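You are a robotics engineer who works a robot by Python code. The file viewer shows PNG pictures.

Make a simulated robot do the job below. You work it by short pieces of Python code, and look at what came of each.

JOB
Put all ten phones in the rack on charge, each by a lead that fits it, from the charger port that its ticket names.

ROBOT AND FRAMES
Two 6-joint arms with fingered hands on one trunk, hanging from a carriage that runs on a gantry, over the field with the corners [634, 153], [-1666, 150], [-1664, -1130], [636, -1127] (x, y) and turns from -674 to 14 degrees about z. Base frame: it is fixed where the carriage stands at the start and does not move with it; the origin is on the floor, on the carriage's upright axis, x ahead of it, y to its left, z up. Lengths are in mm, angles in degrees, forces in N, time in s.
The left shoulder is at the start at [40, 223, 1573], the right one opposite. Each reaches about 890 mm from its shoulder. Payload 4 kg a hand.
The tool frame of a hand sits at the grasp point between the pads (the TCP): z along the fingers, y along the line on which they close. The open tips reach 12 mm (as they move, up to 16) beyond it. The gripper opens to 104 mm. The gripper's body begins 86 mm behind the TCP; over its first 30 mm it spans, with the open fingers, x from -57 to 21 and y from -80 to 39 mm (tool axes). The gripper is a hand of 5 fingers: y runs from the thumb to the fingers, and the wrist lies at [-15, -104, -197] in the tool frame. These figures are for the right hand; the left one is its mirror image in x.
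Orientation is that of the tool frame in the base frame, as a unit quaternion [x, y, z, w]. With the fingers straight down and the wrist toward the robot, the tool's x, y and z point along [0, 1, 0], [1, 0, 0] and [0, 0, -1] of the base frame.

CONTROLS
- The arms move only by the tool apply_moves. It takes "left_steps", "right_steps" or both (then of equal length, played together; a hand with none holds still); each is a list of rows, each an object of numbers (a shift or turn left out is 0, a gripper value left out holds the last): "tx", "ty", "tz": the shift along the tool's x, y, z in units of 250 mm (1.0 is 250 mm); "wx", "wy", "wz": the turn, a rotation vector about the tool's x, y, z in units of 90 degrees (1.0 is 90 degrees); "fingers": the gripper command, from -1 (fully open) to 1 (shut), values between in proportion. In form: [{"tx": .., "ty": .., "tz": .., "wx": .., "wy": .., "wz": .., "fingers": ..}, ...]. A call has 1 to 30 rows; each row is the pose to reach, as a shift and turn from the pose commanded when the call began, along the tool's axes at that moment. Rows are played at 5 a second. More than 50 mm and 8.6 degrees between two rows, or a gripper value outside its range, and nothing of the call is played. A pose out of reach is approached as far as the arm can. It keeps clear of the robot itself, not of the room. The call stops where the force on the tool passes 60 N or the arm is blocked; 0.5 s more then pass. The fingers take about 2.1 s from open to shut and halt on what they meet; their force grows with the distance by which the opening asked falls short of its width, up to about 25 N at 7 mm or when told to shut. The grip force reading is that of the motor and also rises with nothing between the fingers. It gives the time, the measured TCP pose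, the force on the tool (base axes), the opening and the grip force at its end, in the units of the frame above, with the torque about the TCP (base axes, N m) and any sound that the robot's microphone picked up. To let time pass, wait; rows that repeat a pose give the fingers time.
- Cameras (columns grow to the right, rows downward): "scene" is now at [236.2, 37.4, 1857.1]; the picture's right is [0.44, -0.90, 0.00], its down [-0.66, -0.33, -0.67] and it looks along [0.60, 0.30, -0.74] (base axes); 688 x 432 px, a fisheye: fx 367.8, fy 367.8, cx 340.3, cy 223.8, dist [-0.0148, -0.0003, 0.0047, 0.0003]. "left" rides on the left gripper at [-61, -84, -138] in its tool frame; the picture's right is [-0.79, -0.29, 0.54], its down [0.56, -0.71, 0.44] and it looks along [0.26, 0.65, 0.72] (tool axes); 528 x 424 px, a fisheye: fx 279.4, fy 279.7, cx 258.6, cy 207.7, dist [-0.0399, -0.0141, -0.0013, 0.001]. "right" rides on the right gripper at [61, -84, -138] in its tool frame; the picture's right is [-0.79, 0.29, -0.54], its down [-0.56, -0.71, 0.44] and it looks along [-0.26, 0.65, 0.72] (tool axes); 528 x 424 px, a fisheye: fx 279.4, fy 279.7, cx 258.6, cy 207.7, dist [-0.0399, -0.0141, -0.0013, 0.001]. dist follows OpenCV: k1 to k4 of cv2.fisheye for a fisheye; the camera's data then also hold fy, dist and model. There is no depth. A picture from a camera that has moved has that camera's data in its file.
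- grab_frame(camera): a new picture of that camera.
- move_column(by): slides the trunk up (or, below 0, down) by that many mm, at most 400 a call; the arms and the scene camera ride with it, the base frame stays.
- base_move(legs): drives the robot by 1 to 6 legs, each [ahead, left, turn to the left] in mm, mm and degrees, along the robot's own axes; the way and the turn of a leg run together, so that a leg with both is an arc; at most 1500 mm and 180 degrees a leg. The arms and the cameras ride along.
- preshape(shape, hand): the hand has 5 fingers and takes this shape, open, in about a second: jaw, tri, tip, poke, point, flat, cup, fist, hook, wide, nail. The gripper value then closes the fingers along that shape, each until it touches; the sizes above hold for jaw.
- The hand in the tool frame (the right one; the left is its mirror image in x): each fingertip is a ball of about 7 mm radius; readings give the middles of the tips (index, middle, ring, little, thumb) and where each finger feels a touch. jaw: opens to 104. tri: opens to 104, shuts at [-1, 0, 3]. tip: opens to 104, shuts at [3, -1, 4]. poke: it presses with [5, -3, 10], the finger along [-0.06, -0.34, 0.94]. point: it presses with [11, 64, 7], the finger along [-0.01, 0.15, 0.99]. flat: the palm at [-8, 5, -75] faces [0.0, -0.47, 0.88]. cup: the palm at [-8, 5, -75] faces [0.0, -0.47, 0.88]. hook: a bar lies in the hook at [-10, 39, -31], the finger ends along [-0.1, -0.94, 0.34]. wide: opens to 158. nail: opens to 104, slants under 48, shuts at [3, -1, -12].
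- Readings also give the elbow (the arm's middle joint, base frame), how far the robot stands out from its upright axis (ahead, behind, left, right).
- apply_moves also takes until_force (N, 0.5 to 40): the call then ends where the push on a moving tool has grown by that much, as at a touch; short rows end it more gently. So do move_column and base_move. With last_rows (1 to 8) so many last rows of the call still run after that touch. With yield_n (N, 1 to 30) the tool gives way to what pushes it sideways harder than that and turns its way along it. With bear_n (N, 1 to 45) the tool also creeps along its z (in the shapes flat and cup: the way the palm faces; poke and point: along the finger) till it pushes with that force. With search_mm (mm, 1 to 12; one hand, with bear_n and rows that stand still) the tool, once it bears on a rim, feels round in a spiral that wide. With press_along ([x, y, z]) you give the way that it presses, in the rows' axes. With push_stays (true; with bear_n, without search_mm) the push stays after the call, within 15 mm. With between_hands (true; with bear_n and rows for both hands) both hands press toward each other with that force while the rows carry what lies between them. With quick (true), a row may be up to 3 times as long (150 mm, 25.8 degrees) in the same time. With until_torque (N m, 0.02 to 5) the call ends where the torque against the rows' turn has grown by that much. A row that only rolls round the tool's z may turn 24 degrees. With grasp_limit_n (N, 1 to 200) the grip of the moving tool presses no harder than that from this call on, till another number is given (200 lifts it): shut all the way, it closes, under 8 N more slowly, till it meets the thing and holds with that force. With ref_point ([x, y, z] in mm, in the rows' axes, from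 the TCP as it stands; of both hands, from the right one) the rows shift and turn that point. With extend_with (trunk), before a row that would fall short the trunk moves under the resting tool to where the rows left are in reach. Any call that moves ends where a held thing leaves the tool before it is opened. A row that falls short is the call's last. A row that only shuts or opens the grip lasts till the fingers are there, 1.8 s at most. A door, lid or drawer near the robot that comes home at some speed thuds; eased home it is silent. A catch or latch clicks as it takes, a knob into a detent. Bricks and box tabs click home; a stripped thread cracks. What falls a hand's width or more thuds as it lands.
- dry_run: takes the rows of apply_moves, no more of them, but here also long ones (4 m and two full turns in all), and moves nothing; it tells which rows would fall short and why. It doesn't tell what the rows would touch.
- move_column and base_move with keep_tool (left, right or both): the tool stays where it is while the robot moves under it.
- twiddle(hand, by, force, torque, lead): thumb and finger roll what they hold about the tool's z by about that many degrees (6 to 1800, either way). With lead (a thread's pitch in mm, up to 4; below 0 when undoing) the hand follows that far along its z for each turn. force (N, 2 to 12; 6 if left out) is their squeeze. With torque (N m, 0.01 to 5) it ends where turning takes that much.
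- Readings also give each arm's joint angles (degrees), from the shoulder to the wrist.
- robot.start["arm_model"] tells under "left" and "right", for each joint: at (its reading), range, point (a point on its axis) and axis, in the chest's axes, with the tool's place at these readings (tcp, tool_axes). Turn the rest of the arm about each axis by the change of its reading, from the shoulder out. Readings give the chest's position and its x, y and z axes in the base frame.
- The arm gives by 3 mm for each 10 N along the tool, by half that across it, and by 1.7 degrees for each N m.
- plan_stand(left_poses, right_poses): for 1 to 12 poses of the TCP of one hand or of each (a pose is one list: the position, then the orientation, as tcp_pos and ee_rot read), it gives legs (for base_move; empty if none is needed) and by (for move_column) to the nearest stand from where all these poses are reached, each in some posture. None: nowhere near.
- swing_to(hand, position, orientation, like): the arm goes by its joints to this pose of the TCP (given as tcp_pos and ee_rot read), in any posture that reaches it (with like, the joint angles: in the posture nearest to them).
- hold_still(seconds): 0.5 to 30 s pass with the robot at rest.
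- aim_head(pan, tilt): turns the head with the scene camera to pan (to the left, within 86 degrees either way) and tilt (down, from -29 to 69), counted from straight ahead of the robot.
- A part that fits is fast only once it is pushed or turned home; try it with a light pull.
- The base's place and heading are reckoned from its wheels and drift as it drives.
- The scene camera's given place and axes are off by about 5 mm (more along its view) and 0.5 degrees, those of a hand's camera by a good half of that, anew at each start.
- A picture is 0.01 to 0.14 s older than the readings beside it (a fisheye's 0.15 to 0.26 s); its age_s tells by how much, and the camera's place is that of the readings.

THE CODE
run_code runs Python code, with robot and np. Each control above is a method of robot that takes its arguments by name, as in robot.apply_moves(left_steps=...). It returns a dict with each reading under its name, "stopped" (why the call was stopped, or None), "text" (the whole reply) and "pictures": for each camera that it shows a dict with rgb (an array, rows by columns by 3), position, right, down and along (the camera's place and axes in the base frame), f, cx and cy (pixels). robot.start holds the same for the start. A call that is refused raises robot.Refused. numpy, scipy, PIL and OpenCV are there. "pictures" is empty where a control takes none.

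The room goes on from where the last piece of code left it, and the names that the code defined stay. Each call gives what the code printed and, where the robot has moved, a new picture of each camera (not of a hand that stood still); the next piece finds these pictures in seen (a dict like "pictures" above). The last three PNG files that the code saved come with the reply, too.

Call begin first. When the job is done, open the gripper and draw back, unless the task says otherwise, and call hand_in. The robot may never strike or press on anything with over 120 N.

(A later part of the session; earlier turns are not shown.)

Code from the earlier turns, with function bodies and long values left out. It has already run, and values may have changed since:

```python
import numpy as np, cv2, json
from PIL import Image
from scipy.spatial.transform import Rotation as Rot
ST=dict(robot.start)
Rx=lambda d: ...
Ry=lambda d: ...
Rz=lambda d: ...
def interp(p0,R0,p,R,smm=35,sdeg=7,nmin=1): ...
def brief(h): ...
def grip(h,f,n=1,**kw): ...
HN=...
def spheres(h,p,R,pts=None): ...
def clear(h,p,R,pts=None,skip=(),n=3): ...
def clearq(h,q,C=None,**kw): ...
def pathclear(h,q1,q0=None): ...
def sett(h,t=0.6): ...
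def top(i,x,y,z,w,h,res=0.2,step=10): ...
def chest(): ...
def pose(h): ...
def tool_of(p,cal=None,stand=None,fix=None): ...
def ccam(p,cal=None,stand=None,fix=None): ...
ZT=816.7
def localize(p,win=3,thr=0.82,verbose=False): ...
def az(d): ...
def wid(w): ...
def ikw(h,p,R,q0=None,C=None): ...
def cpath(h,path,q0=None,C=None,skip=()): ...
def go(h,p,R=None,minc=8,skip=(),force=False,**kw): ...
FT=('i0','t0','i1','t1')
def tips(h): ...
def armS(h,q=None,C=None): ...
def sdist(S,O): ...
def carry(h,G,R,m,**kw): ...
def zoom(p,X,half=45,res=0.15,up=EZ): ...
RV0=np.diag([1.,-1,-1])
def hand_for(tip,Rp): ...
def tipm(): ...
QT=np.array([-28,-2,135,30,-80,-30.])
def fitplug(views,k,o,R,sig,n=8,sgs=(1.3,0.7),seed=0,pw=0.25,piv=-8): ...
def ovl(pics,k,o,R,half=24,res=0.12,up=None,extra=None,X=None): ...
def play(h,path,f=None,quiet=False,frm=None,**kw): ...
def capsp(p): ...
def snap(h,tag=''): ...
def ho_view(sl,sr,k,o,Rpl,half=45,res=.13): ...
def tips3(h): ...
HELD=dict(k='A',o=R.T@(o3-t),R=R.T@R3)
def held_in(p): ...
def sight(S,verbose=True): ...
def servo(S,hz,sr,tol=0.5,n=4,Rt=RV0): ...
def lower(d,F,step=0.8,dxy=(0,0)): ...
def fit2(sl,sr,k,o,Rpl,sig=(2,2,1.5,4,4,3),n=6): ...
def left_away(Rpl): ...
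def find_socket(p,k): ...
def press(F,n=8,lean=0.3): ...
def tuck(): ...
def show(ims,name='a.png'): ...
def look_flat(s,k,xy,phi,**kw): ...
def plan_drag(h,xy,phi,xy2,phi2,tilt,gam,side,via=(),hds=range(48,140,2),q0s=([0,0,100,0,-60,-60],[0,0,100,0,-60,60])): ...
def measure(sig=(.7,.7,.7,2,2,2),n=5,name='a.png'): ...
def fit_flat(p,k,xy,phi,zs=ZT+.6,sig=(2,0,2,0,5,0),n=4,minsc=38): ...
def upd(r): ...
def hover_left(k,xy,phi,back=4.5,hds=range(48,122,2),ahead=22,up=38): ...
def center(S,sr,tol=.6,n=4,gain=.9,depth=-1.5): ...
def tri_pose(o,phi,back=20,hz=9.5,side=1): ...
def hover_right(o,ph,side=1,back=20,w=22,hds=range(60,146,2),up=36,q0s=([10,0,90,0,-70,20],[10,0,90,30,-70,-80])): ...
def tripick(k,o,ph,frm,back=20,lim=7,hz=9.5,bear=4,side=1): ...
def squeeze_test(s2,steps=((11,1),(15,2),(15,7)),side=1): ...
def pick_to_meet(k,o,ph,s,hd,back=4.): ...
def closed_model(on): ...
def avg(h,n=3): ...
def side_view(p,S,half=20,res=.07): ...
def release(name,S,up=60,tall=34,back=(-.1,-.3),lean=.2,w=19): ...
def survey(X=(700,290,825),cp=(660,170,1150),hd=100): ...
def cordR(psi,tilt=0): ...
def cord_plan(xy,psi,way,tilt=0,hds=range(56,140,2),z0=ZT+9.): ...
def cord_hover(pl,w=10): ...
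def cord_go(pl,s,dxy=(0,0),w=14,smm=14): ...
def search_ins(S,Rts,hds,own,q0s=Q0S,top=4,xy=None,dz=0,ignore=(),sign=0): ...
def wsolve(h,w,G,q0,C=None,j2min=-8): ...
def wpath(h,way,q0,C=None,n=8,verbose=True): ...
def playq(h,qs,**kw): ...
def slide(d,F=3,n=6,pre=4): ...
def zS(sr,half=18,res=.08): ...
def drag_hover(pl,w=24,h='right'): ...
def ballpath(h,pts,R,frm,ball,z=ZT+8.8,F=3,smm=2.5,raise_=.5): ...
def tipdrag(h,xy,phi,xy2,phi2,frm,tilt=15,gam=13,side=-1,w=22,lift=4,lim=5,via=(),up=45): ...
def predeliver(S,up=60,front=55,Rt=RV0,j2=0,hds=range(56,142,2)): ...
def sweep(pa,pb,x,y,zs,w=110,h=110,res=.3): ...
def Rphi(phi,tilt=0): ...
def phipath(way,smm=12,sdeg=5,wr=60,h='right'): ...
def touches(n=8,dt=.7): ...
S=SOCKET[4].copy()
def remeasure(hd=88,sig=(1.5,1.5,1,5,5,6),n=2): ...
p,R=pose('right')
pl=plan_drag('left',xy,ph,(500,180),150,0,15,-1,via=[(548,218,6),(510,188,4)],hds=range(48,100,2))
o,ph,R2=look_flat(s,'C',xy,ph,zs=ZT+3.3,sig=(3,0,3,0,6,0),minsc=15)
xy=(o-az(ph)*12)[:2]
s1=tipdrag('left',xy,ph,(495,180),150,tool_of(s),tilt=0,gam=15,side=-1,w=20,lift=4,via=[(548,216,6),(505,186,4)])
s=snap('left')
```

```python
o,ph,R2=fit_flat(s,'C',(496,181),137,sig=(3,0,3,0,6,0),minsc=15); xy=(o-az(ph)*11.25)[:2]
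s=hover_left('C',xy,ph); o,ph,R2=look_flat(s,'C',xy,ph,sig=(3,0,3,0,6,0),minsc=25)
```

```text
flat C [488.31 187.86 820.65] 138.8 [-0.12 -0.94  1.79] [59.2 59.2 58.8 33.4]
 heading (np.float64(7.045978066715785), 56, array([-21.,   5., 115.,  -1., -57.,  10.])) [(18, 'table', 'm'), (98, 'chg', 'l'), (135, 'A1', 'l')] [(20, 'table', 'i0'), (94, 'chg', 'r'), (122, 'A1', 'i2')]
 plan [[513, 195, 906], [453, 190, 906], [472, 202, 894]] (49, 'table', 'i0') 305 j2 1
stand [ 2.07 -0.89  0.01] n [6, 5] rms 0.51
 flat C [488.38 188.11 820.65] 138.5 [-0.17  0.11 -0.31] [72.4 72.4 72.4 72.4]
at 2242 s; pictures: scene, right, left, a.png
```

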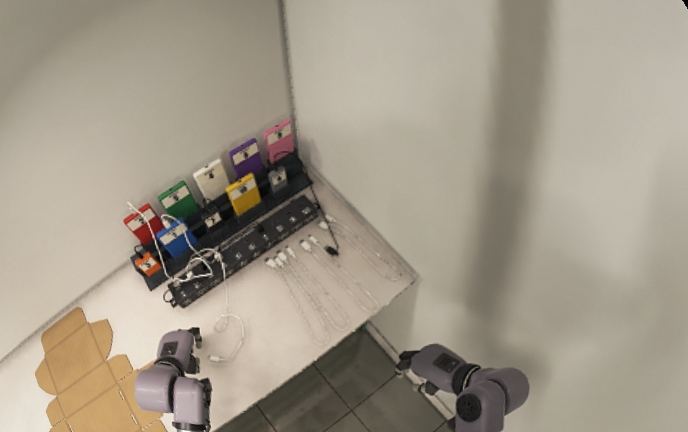

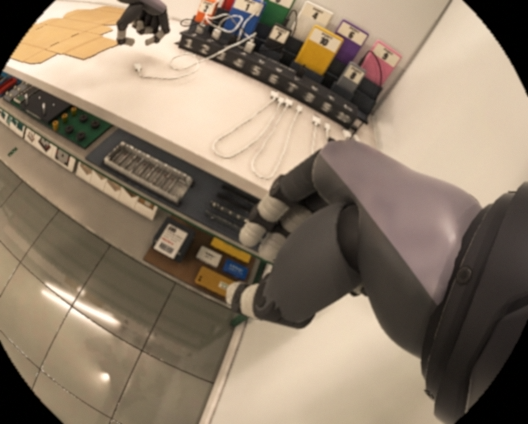

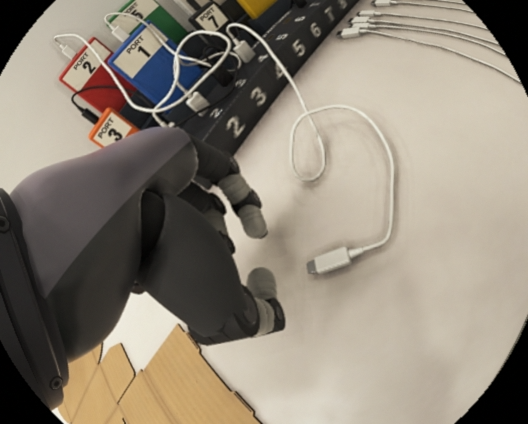

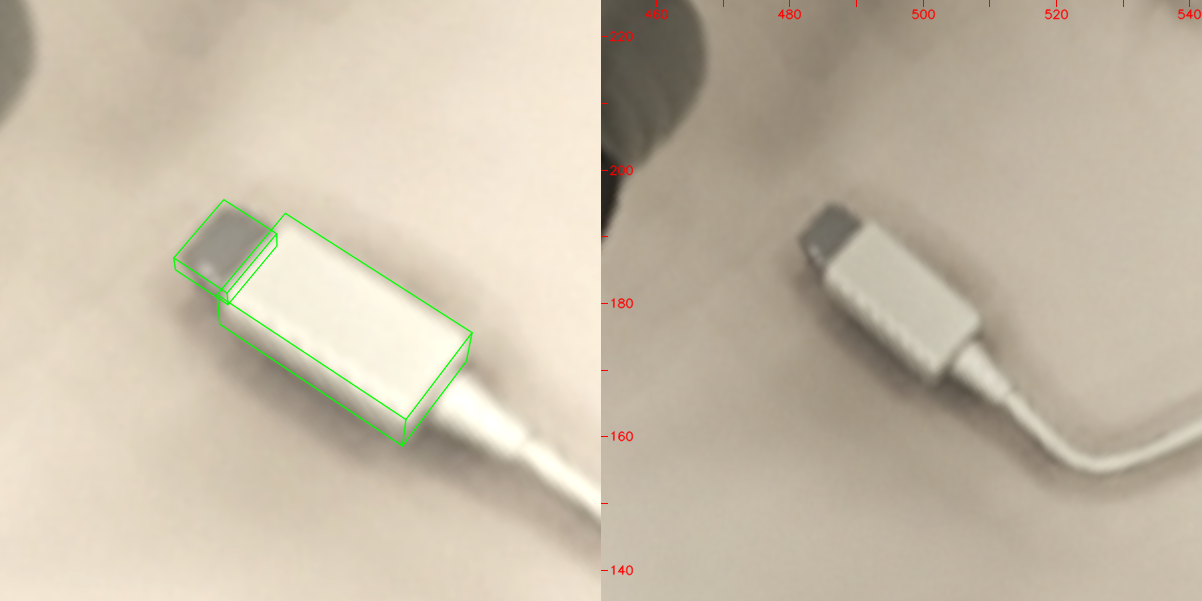

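```python
def centre_on(k,o2,R2,sr,mid,back=17.5,n=2,tol=.7):
    for i in range(n+1):
        t,R=tool_of(sr); c=R.T@(o2-R2[:,2]*back-t); print(' plug centre in hand',c,'axis',(R.T@R2)[:,2].round(2),'x',(R.T@R2)[:,0].round(2))
        if np.abs(c-mid).max()<tol or i==n: break
        play('right',[(t+R@(c-mid),R)]*2,frm=(t,R)); sett('right',.5); sl=snap('left'); sr=snap('right'); localize(sl,4); localize(sr,4)
        o2,R2=fit2(sl,sr,k,o2,R2,sig=(1.5,1.5,1.2,3,3,3)); Image.fromarray(ho_view(sl,sr,k,o2,R2,30,.11)).save('c.png')
    return o2,R2,sr
o2,R2,sl,sr,d=pick_to_meet('C',o,ph,s,88,back=5.2)
o2,R2,sr=centre_on('C',o2,R2,sr,np.array([.4,.6,3.8])); print(ST['right_touch'],tips('left'))
```

```text
down [-0.46  2.02  1.66] True [None, [-4.5, -13.5, -4.9]]
 shut 8.5 5.0 ([[-6.7, 8.8, -11.9], [0.5, -14.4, -13.9]], [[-5.3, 4.3, -8.6], [-2.2, -8.6, -12.3]]) []
 lift 7.5 5.2 ([[-6.7, 8.8, -11.9], [-0.1, -12.7, -13.9]], [[-4.5, 4.2, -11.1], [-0.6, -8.1, -11.6]])
short left 3.2 0.0
 plan [[549, 202, 922], [461, 199, 922], [577, 222, 977], [485, 224, 977], [603, 241, 1008], [507, 248, 1008], [566, 258, 1018]] (45, 'table', 'wrist') 155 j2 -7
left: p=[ 565.67  259.11 1017.39] F=[-0.2, -0.9, -0.2] w=6.4 gf=4.8 q=[   4.4   -7.2   79.3  126.4  -59.6 -148.7] stop=None ([[-7.0, 7.7, -12.3], [-0.8, -12.4, -12.9]], [[-5.4, 3.6, -11.2], [-2.5, -7.5, -11.7]])
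stand [ 0.15 -0.38  0.19] n [5, 8] rms 0.42
 inleft [ 1.25 -0.19 -3.81 -0.23 -3.73 -0.9 ] [53.  52.9 32.9 28.5]
 square [   4.   -8.   79.  129.  -59. -147.   -7.   -7.   92.  129.  -27.  -22.] [ 2.4   1.38 11.24]
 approach [ -8.  -7.  92. 129. -27. -22.] 0.1 (47, 'table', 'wrist') 43 5
 fix [ 0.05 -0.61  0.74 -0.08  0.   -0.01] [-0.14  1.24  1.07 -0.04 -0.06 -0.08]
 off [-2.64  0.16 -0.49] None ([[-7.0, 7.7, -12.3], [-0.8, -12.4, -12.9]], [[-5.0, 3.6, -11.3], [-2.7, -8.2, -9.9]])
 fit2 [-0.34 -1.55 -0.33  2.92 -3.72 -2.07] [94.8 94.7 93.6 89.7]
[-0.86 -1.95 -0.36]
 plug centre in hand [-2.46  2.11  4.24] axis [0.24 0.01 0.97] x [-0.95  0.21  0.23]
 fit2 [-0.07 -0.18  0.74  0.26  0.51  1.82] [86.2 86.2 86.2 85.6]
 plug centre in hand [ 1.11 -0.07  3.94] axis [0.23 0.01 0.97] x [-0.96  0.18  0.23]
 fit2 [ 0.01 -0.11 -0.02  0.07 -0.02  0.77] [87.6 87.3 87.2 87.2]
 plug centre in hand [1.14 0.06 4.03] axis [0.23 0.01 0.97] x [-0.96  0.17  0.23]
None ([[-7.0, 7.7, -12.3], [-0.8, -12.4, -12.9]], [[-5.5, 4.2, -11.1], [-2.0, -7.7, -9.8]])
at 2274 s; pictures: scene, right, left, b.png, c.png
```

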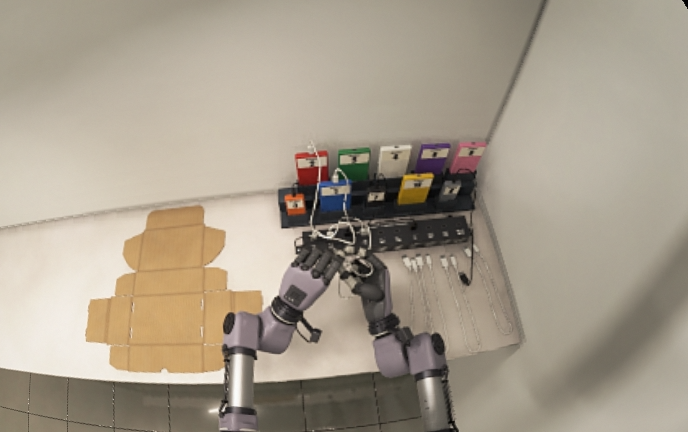

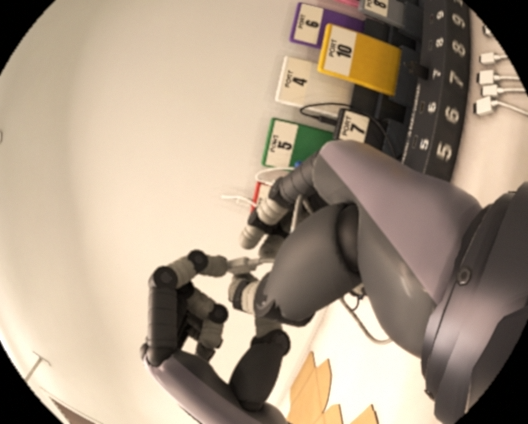

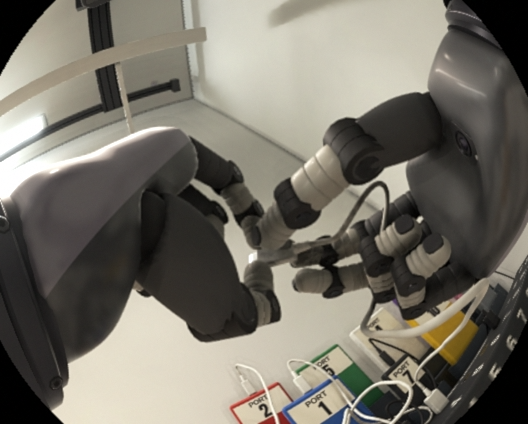

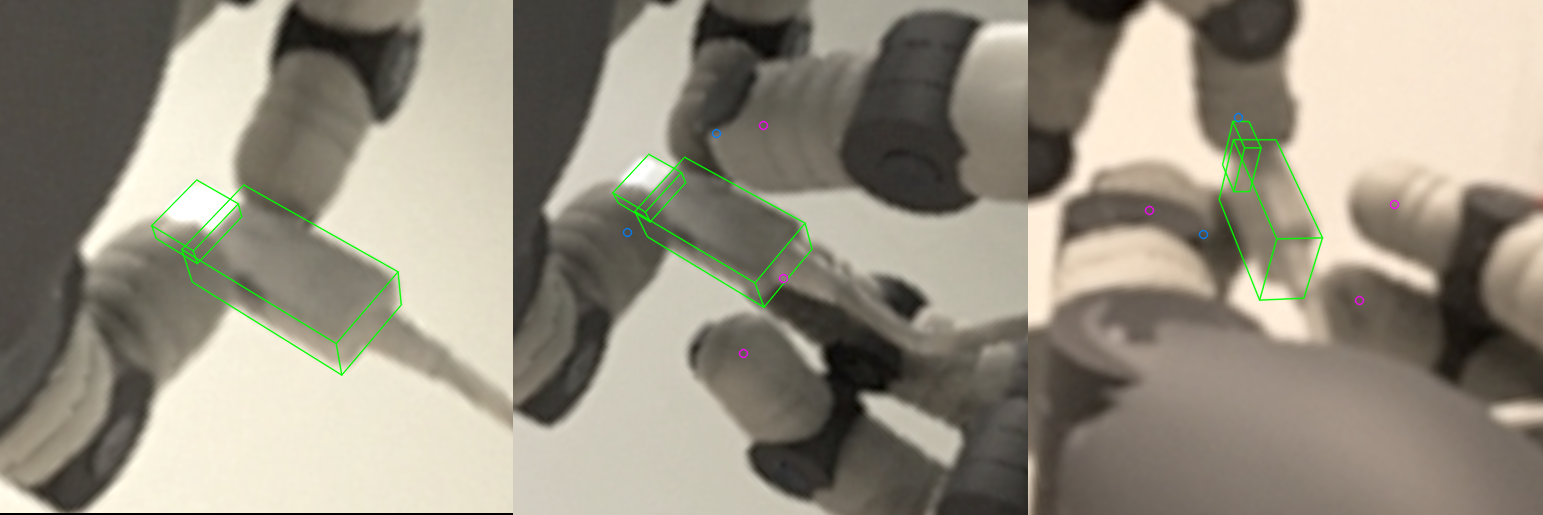

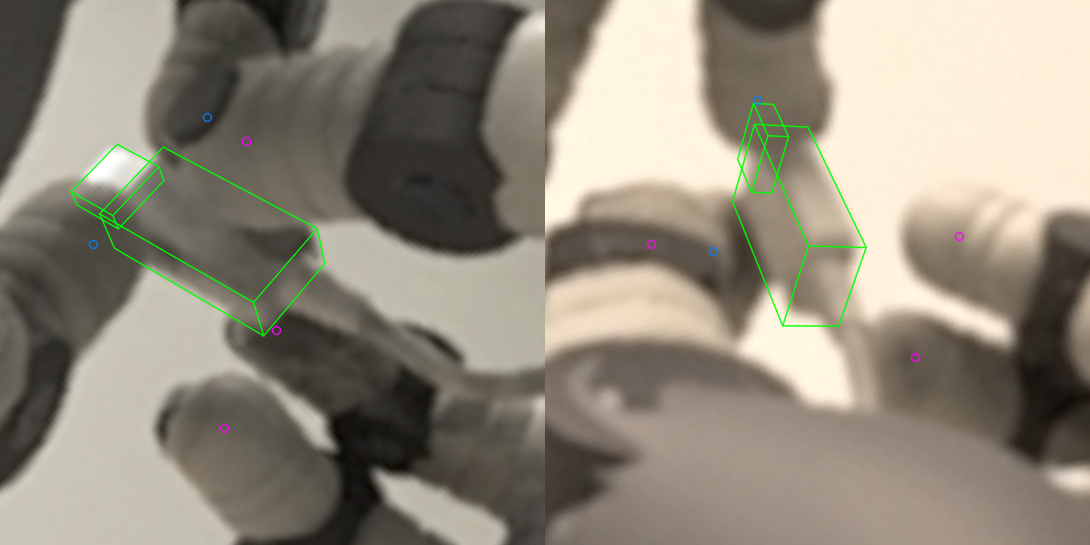

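```python
def lean_to(o2,R2,sr,ax,mid,back=17.5):
    t,R=tool_of(sr); a0=R.T@R2[:,2]; ax=np.array(ax,float); ax/=np.linalg.norm(ax); v=np.cross(ax,a0); Rn=R@Rot.from_rotvec(v/np.linalg.norm(v)*np.arcsin(np.linalg.norm(v))).as_matrix()
    pn=o2-R2[:,2]*back-Rn@mid; p0,R0=pose('right'); q,e=ikw('right',p0+pn-t,Rn@R.T@R0); D=sdist(armS('right',q),armS('left')); D0=sdist(armS('right'),armS('left'))
    print(' lean',np.round(q),round(e,2),'hands',D0.min().round(1),'->',D.min().round(1),np.unravel_index(D.argmin(),D.shape),clearq('right',q,n=1)); return pn,Rn,D.min(),q
pn,Rn,dm,q=lean_to(o2,R2,sr,(.12,-.08,1),np.array([.6,.6,3.8])); print(HN)
```

```text
lean [ -7.  -9.  85. 149. -30. -38.] 0.16 hands 3.9 -> 6.5 (np.int64(0),) [(38, 'table', 'wrist')]
['i0', 'i1', 'i2', 'i3', 't0', 't1', 't2', 't3', 'm', 'r', 'l', 'mt', 'lt', 'lk', 'mk', 'palm', 'palm2', 'wrist', 'cam', 'fa1', 'fa2', 'fa3', 'el']
at 2274 s; pictures: none, as the robot has not moved
```

```python
t,R=tool_of(sr); play('right',interp(t,R,pn,Rn,smm=5,sdeg=2.5)+[(pn,Rn)],frm=(t,R)); sett('right',.5); sl=snap('left'); sr=snap('right'); localize(sl,4); localize(sr,4)
o2,R2=fit2(sl,sr,'C',o2,R2,sig=(1.5,1.5,1.2,3,3,3)); o2,R2,sr=centre_on('C',o2,R2,sr,np.array([.6,.6,3.8]),n=1,tol=.9); print(ST['right_touch'],tips('left'))
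def take2(o,Rpl,k,sr,lim=14,wait=1):
    t,R=tool_of(sr); HELD.update(k=k,o=R.T@(o-t),R=R.T@Rpl)
    grip('right',1,5,grasp_limit_n=8); print(' closed',ST['right_grip_width'],ST['right_grip_force'],tips3('right'))
    if ST['right_grip_force']<5 or not ST['right_touch']: raise Exception('no grip')
    grip('left',wid(26),2); p,R=pose('left'); play('left',[(p+Rpl[:,2]*d+Rpl[:,1]*d*.5,R) for d in(8,20,35)])
    grip('right',1,4,grasp_limit_n=lim); sett('right',wait); print(' held',ST['right_grip_width'],ST['right_grip_force'],tips3('right'))
take2(o2,R2,'C',sr); grip('right',1,3,grasp_limit_n=19); sett('right',4); T,F=touches(6); nrm=T-F; print(np.degrees(np.arctan2(nrm[:,0],nrm[:,1])))
HELD['R']=HELD['R']@Rz(-10.); measure((1.2,1.2,1,3,4,6)); sl,sr=measure((1,1,1,3,4,6))
```

```text
fit2 [ 0.01 -0.06  0.17  1.44 -0.45 -1.61] [93.3 92.9 92.8 92.7]
 plug centre in hand [-0.65  0.96  4.28] axis [ 0.13 -0.05  0.99] x [-0.97  0.19  0.14]
 fit2 [-0.25 -0.01 -1.03  2.17  4.74 -6.19] [72.7 70.  68.9 68.3]
 plug centre in hand [ 1.63 -0.24  2.5 ] axis [0.06 0.01 1.  ] x [-0.95  0.3   0.06]
None ([[-7.0, 7.7, -12.3], [-0.8, -12.4, -12.9]], [[-4.5, 4.3, -8.1], [-2.0, -8.5, -5.8]])
 closed 0.1 5.6 ([[6.0, 6.1, 5.4], [-9.6, 3.8, 3.9], [-1.5, -9.4, 3.3]], [[4.4, 2.7, 5.9], [-5.0, -0.5, 2.9], [2.5, -4.9, 2.3]])
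 held 0.1 9.8 ([[5.5, 7.3, 4.9], [-9.3, 0.1, 3.6], [-0.1, -9.2, 3.4]], [[4.3, 3.5, 4.9], [-5.0, -0.6, 2.9], [1.3, -4.6, 3.6]])
 contacts [[3.9, 2.9, 4.9], [-5.2, -1.0, 2.9], [0.8, -3.0, 2.9]] tips [[5.5, 7.3, 4.9], [-10.0, -0.2, 3.2], [-1.3, -7.9, 2.7]] gf 13.4
[-160.39   99.85   23.67]
 fit2 [ 0.08  0.59  1.39  2.92 -1.17 -0.81] [64.2 63.4 56.4 54.6]
 HELD [ 2.84 -0.34 21.34] [0.11 0.04 0.99] [-0.88  0.47  0.07] tip [ 3.55 -0.07 28.  ]
 fit2 [ 0.18 -0.03  1.16  0.58 -1.12  2.59] [64.9 64.4 63.3 63.3]
 HELD [ 2.99 -0.17 22.48] [0.13 0.04 0.99] [-0.9   0.43  0.1 ] tip [ 3.85  0.1  29.12]
at 2299 s; pictures: scene, right, left, c.png, a.png
```

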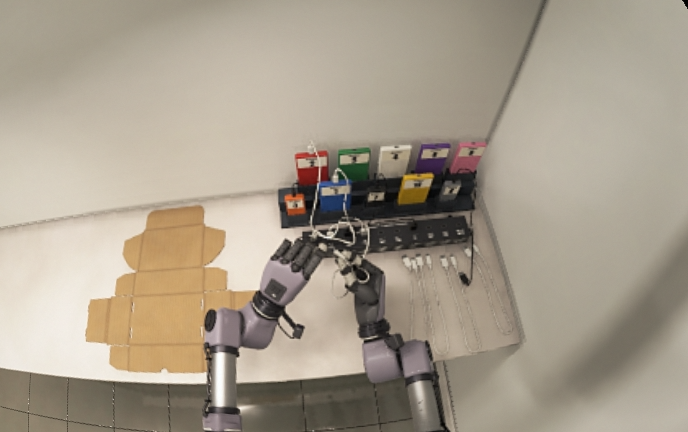

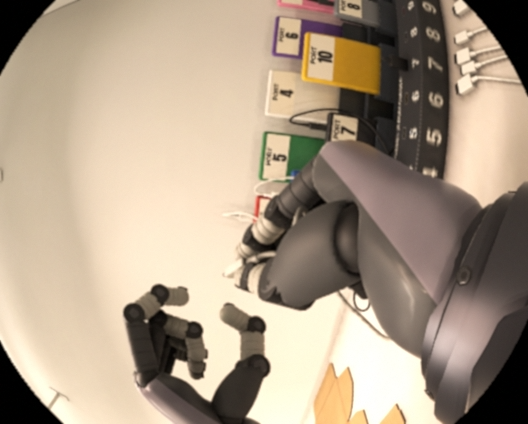

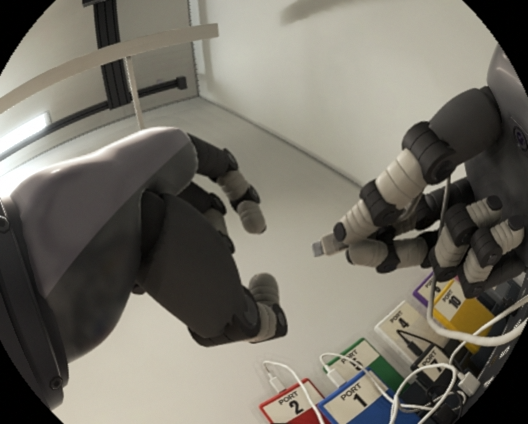

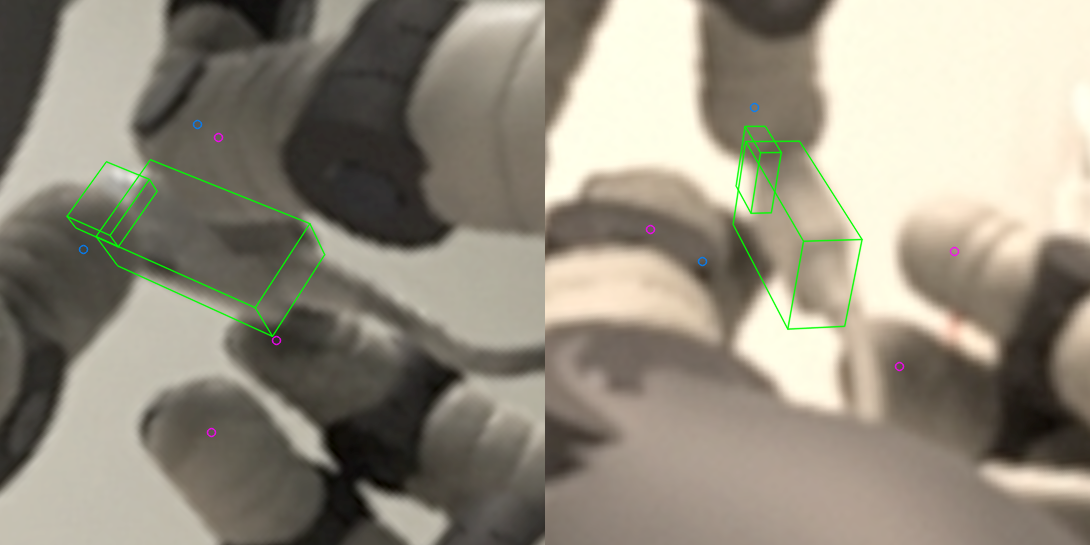

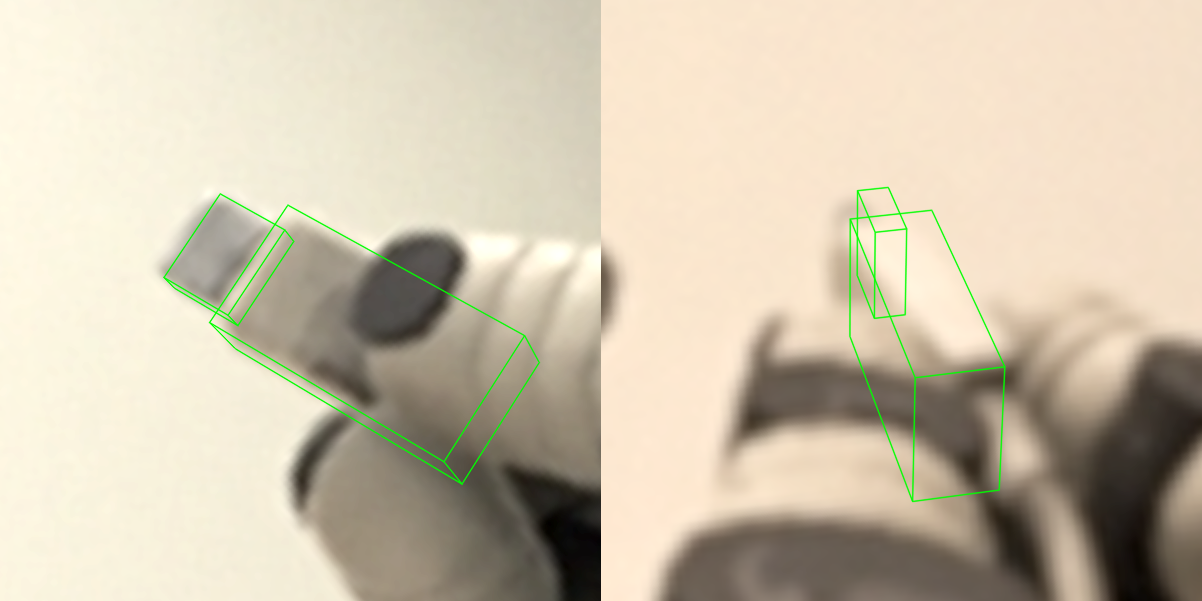

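```python
def multi(sl,sr,starts,sig=(1,1,1,2.5,3,4),half=16):
    t,R=tool_of(sr); res=[]; cp=capsp(sl)+capsp(sr)
    for do,rx,ry,rz in starts:
        Ri=HELD['R']@Rx(rx)@Ry(ry)@Rz(rz); oi=HELD['o']-HELD['R'][:,2]*17.5+Ri[:,2]*17.5+do
        o3,R3,v,sc=fitplug([(ccam(sl),cp),(ccam(sr),cp)],HELD['k'],t+R@oi,R@Ri,sig,n=4,pw=.5); res.append((R.T@(o3-t),R.T@R3,o3,R3)); print(round(sc[0],1),res[-1][0],res[-1][1][:,2].round(2),res[-1][1][:,0].round(2))
    show([np.vstack([ovl([p],HELD['k'],r[2],r[3],half,.08,X=r[2]-r[3][:,2]*2) for p in(sl,sr)]) for r in res]); return res
res=multi(sl,sr,[([0,0,0],-4,0,2),([0,0,0],-7,0,2),([0,-.8,0],-4,0,2),([0,0,.5],-7,3,4)])
```

```text
73.1 [ 2.08 -1.6  22.33] [ 0.08 -0.02  1.  ] [-0.92  0.38  0.08]
73.2 [ 2.01 -1.73 22.3 ] [ 0.07 -0.03  1.  ] [-0.92  0.38  0.08]
73.1 [ 2.06 -1.65 22.29] [ 0.08 -0.02  1.  ] [-0.92  0.38  0.08]
72.9 [ 1.94 -1.68 22.28] [ 0.07 -0.03  1.  ] [-0.93  0.37  0.07]
at 2299 s; pictures: a.png
```

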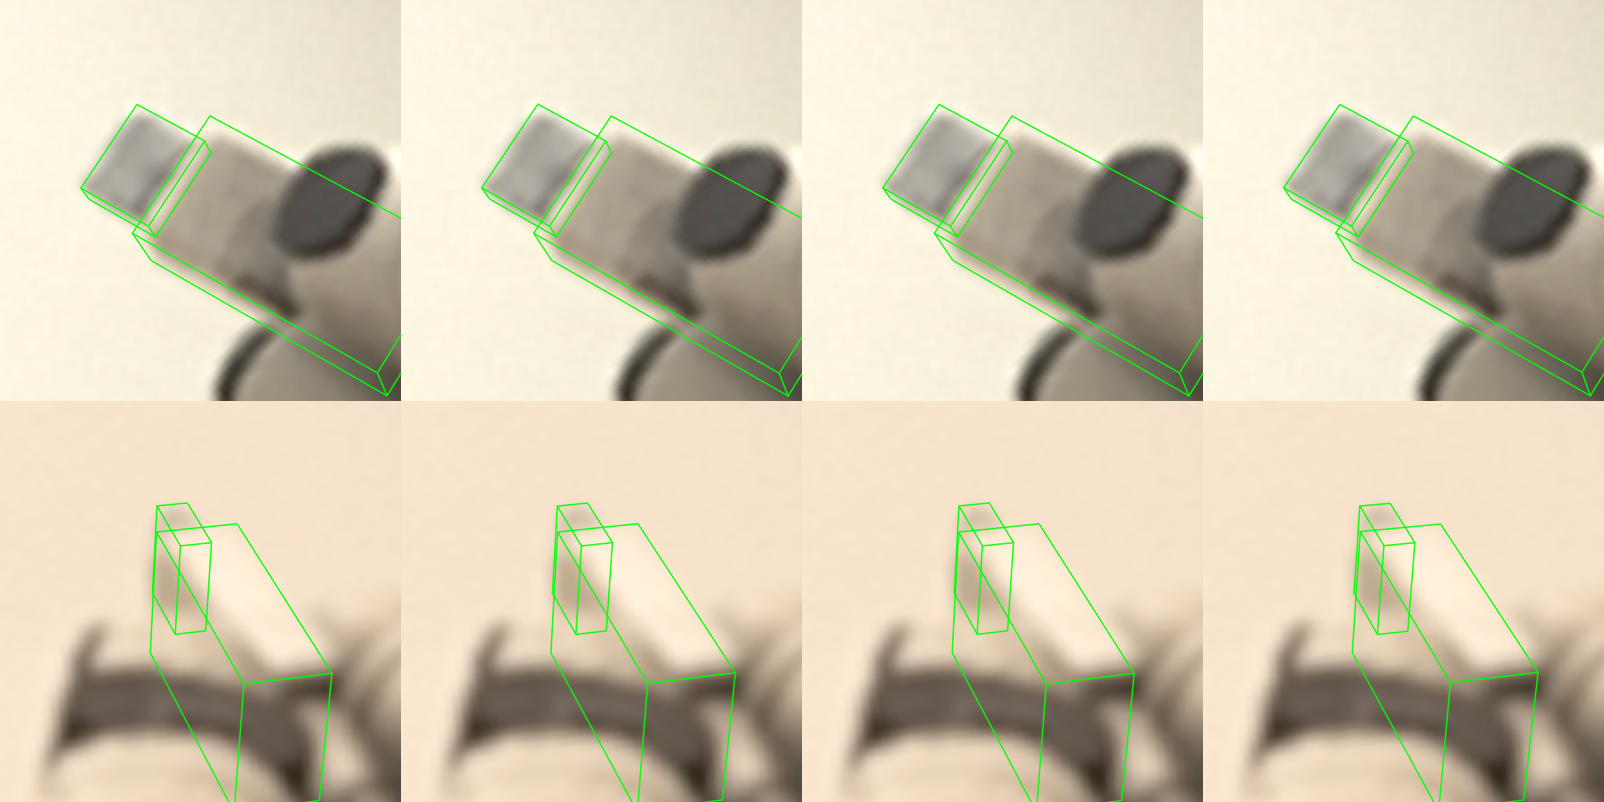

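```python
HELD.update(o=res[1][0],R=res[1][1]); tp=tipm(); Rr=HELD['R']@Rx(-2.); HELD.update(R=Rr,o=tp-Rr[:,2]*6.7+np.array([-.35,.5,.8])*.6); print(HELD,tipm())
closed_model(True); pn,Rn=hand_for(S-[0,0,6],RV0); print(clear('right',pn,Rn,skip=FT,n=2))
sp=spheres('right',pn,Rn,None); print(sorted([(round(551-x[1]-x[3]),n) for x,n in zip(sp,HN)])[:6])
```

```text
{'k': 'C', 'o': array([ 1.89, -1.21, 22.78]), 'R': array([[-0.92, -0.38,  0.06],
       [ 0.38, -0.92, -0.06],
       [ 0.08, -0.03,  1.  ]])} [ 2.28 -1.61 29.46]
[(8, 'back', 'i3'), (51, 'backrow', 'm')]
[(8, 'i3'), (10, 'i2'), (10, 'm'), (15, 'mk'), (18, 'i1'), (21, 'r')]
at 2299 s; pictures: none, as the robot has not moved
```

```python
left_away(R2); sr,Rn=predeliver(S,up=50,front=70); find_socket(sr,4)
show([zoom(sr,S,40,.14)[0],ovl([sr],'C',*held_in(sr),20,.07)])
```

```text
heading (np.float64(5.902000657404285), 102, array([ 33.,   0.,  94., -24., -93.,  25.])) [(8, 'back', 'i3'), (48, 'backrow', 'm'), (97, 'B7', 't2'), (100, 'ph10', 't2')]
 plan [[646, 276, 1037], [580, 286, 1037], [730, 345, 1078], [655, 365, 1078], [733, 390, 1101]] (40, 'table', 'wrist') 212 j2 -9
stand [-0.31  0.16  0.08] n [9] rms 0.48
right: p=[ 732.13  390.73 1100.79] F=[0.1, -0.2, 1.0] w=0.1 gf=18.3 q=[ 33.3   0.6  93.9 -23.3 -92.6  24.7] stop=None ([[5.5, 7.3, 4.9], [-10.4, -3.4, 1.6], [-0.5, -6.6, 2.5]], [[4.1, 4.6, 4.4], None, [-1.4, -3.2, 4.1]])
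 socket (array([-0.1 ,  0.39,  0.  ]), 0.97) ticket (array([0.08, 0.  , 0.06]), 0.99)
at 2314 s; pictures: scene, right, left, a.png
```

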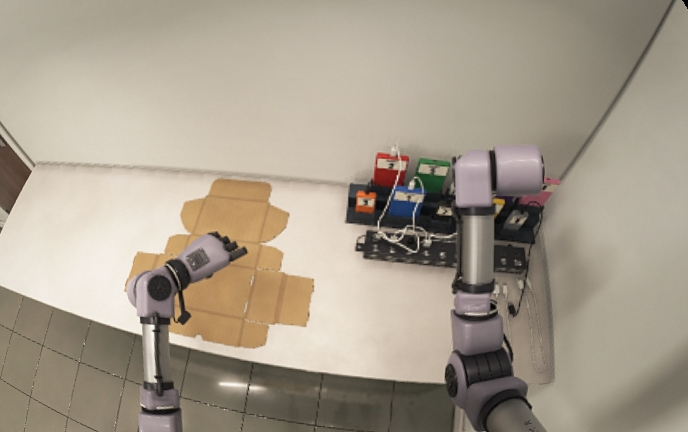

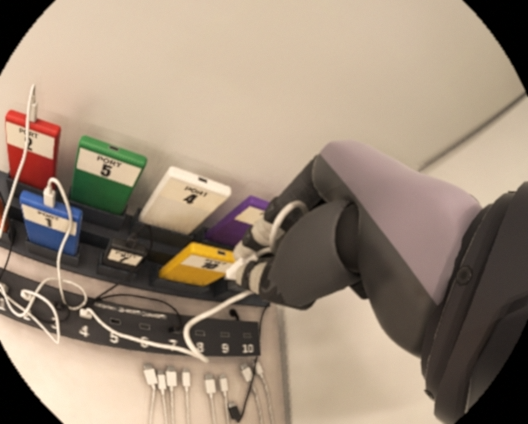

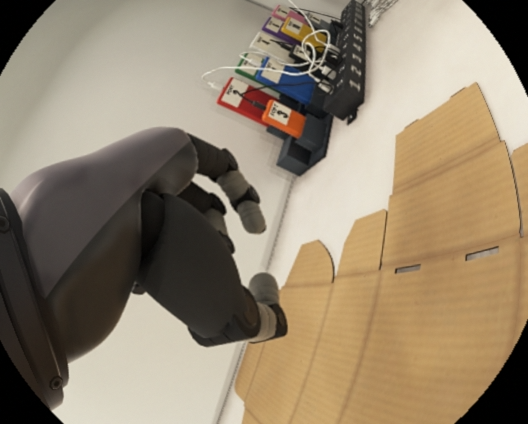

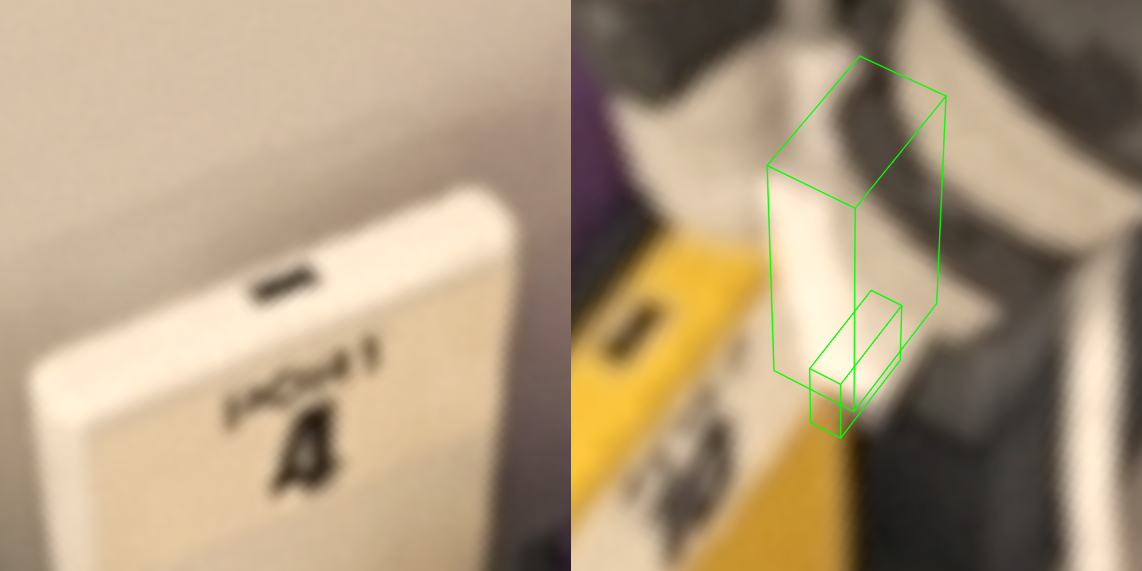

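```python
def touches(n=8,dt=.7):
    T=[]
    for i in range(n):
        sett('right',dt); t=ST['right_touch']; T.append([t[j] if t[j] is not None else [np.nan]*3 for j in(0,1,4)])
    T=np.array(T,float); F=np.array(ST['right_fingertips'])[[0,1,4]]; print(' contacts',T.mean(0).round(1).tolist(),'tips',F.tolist(),'gf',ST['right_grip_force']); return T.mean(0),F
T,F=touches(6,.5); nrm=T-F; print(np.degrees(np.arctan2(nrm[:,0],nrm[:,1])),(T[0]+T[2])/2)
sr=snap('right'); localize(sr,3)
def multi1(sr,starts,sig=(.5,.5,.3,4,4,2),half=16,back=18.5):
    t,R=tool_of(sr); res=[]; cp=capsp(sr)
    for do,rx,ry,rz in starts:
        Ri=HELD['R']@Rx(rx)@Ry(ry)@Rz(rz); oi=HELD['o']-HELD['R'][:,2]*back+Ri[:,2]*back+do
        o3,R3,v,sc=fitplug([(ccam(sr),cp)],HELD['k'],t+R@oi,R@Ri,sig,n=4,piv=-back,pw=1.); res.append((R.T@(o3-t),R.T@R3,o3,R3)); print(round(sc[0],1),res[-1][0],res[-1][1][:,2].round(2),res[-1][1][:,0].round(2),'pivot',res[-1][0]-res[-1][1][:,2]*back)
    show([ovl([sr],HELD['k'],r[2],r[3],half,.06,X=r[2]-r[3][:,2]*4) for r in res]); return res
res=multi1(sr,[([0,.7,0],-6,0,0),([0,.7,0],-9,-3,0),([0,.7,0],-6,4,0)],half=15)
```

```text
contacts [[4.1, 4.0, 5.0], [nan, nan, nan], [-1.1, -2.9, 3.2]] tips [[5.5, 7.3, 4.9], [-10.4, -3.4, 1.6], [-0.5, -6.6, 2.5]] gf 19.6
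[-157.44     nan   -9.42] [1.52 0.58 4.12]
36.7 [ 0.05 -1.79 22.61] [-0.05 -0.14  0.99] [-0.92  0.4   0.01] pivot [0.99 0.88 4.33]
34.7 [ 0.46 -2.2  22.55] [-0.03 -0.17  0.98] [-0.91  0.4   0.04] pivot [0.99 0.99 4.33]
37.8 [-0.1  -1.67 22.62] [-0.06 -0.14  0.99] [-0.91  0.4   0.  ] pivot [1.   0.88 4.33]
at 2317 s; pictures: scene, a.png
```

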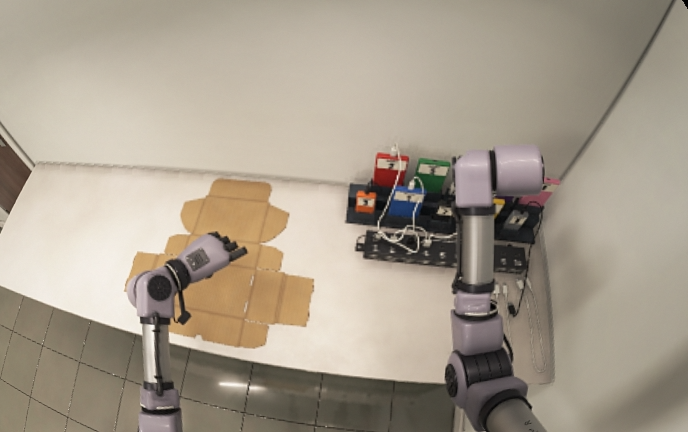

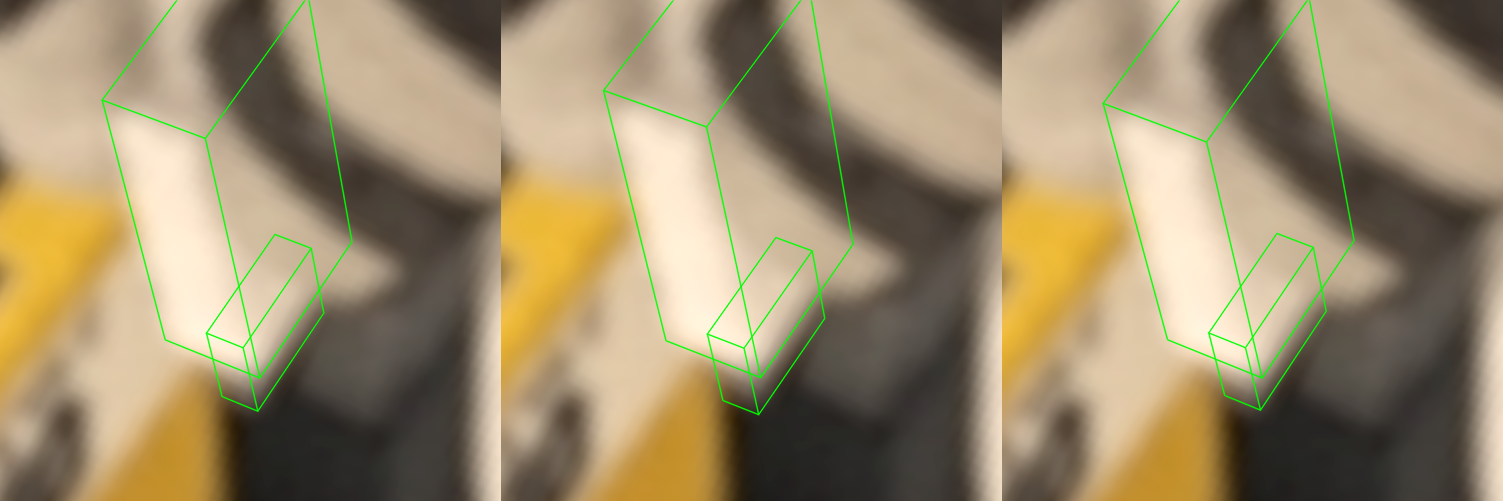

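```python
HELD.update(o=res[0][0],R=res[0][1]); pn,Rn=hand_for(S-[0,0,6],RV0); print(clear('right',pn,Rn,skip=FT,n=2),cpath('right',[(pn+[0,-60,50],Rn),(pn,Rn)],skip=FT))
carry('right',S+[0,-12,40],Rn,tipm(),minc=5); carry('right',S+[0,0,18],Rn,tipm(),minc=5); sr,e=sight(S); m=find_socket(sr,4); print(tips3('right'))
im0=ovl([sr],'C',*held_in(sr),16,.07)
sr=servo(S,2.5,sr,tol=.45,n=3); print(brief('right'),tips3('right'),sr['fix'])
show([im0,zS(sr,16,.07),ovl([sr],'C',*held_in(sr),16,.07)])
```

```text
[(16, 'back', 'i2'), (51, 'backrow', 'm')] {'E': np.float64(0.1), 'j2': 3, 'mg': 26, 'cl': (16, 'back', 'i2'), 'q': array([ 42.,   4.,  62., -21., -66.,  37.])}
 tip-socket [-1.16 -1.45 18.64] tilt [ 0.35  0.43 -0.02]
 socket (array([-0.04,  0.2 ,  0.  ]), 0.99) ticket (array([0.  , 0.  , 0.22]), 0.97)
([[5.5, 7.3, 4.9], [-10.4, -3.4, 1.6], [-1.8, -6.4, 2.3]], [[4.0, 3.9, 4.8], None, [-0.1, -3.0, 2.6]])
 tip-socket [ 1.19 -0.13  2.19] tilt [-0.28 -0.11 -0.01]
 tip-socket [ 0.22 -0.27  2.23] tilt [-0.28 -0.04  0.05]
right: p=[ 733.09  507.84 1052.52] F=[0.1, 0.0, -0.3] w=0.1 gf=18.7 q=[ 43.4   3.8  63.1 -20.6 -67.2  36.2] stop=None ([[5.5, 7.3, 4.9], [-10.4, -3.4, 1.6], [-1.8, -6.4, 2.3]], [[4.1, 4.0, 4.7], None, [-1.1, -3.2, 2.8]]) [ 0.05 -0.92 -0.02 -0.04  0.03 -0.12]
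at 2322 s; pictures: scene, right, a.png
```

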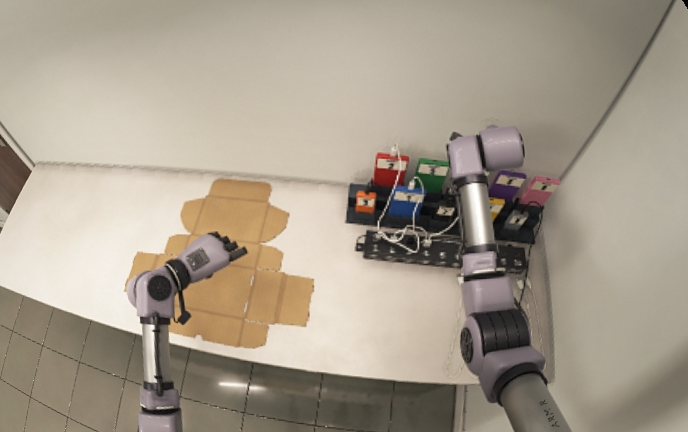

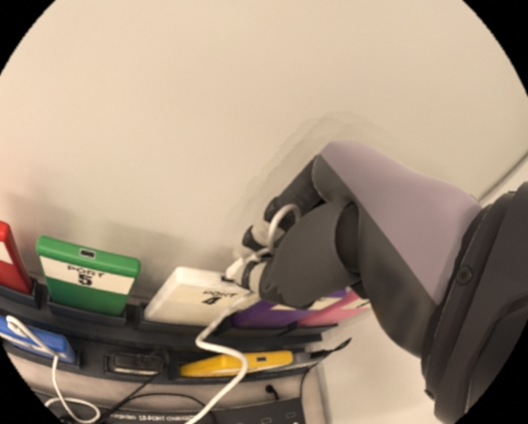

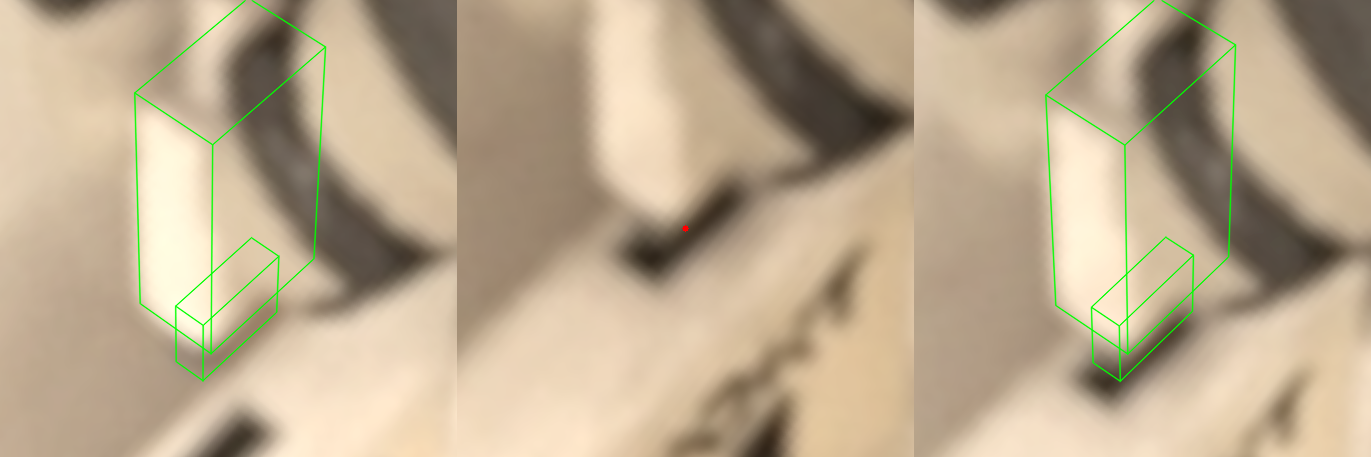

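```python
lower(8,2.5,dxy=-chest()[1][:2,0]*.6); sr,e=sight(S); im0=zS(sr,14,.07); sr,e=center(S,sr); print(tips3('right'),ST['right_contact_force'])
show([im0,zS(sr,14,.07),ovl([sr],'C',*held_in(sr),14,.07)])
```

```text
lower [-0.8  -0.31 -2.3 ] F [-0.8, -0.6, 0.3] ['stopped in row 8 (right hand): the force on the tool changed by as much as was asked; the '] {}
 tip-socket [-0.29  0.23 -0.87] tilt [-0.21 -0.   -0.1 ]
([[5.5, 7.3, 4.9], [-10.4, -3.4, 1.6], [-1.8, -6.4, 2.3]], [[4.2, 3.7, 5.6], None, [-1.3, -3.6, 3.2]]) [0.1, -0.6, 0.5]
at 2324 s; pictures: scene, a.png
```

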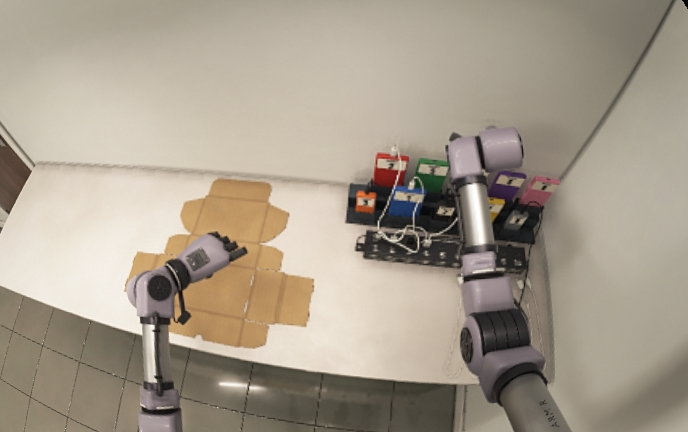

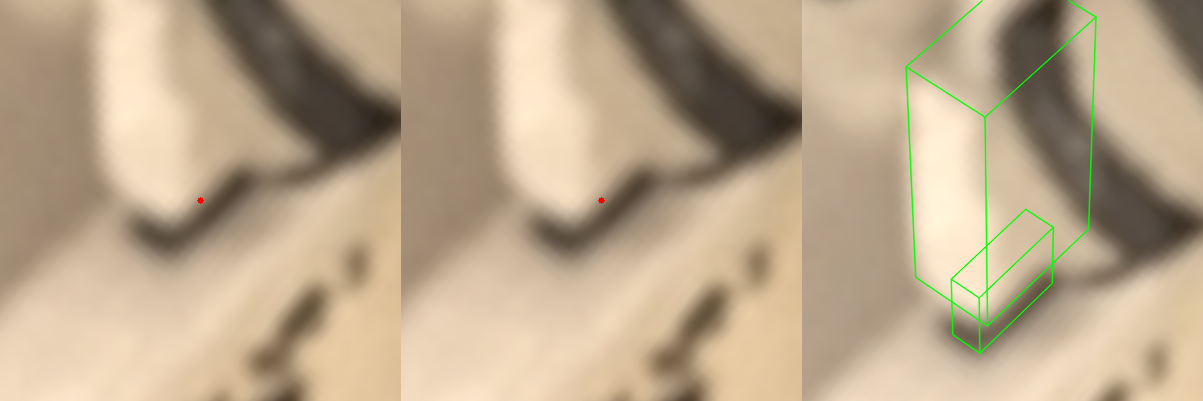

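```python
press(15,n=7); sr,e=sight(S); print(tips3('right'),ST['right_contact_force'],ST['right_grip_force'])
show([zS(sr,14,.07),ovl([sr],'C',*held_in(sr),14,.07)])
```

```text
!! heard snap at 2325.9
 press 15 [ 1.42 -1.43 -7.5 ] F [-0.4, -0.3, 13.1] ['heard: snap']
 tip-socket [ 0.87 -0.3  -7.68] tilt [ 0.64 -0.14  0.11]
([[5.5, 7.3, 4.9], [-10.4, -3.4, 1.6], [-0.9, -5.5, 2.3]], [[3.7, 4.5, 5.2], None, [-1.0, -2.2, 3.2]]) [0.3, 0.6, 12.4] 19.5
at 2326 s; pictures: scene, right, a.png
```

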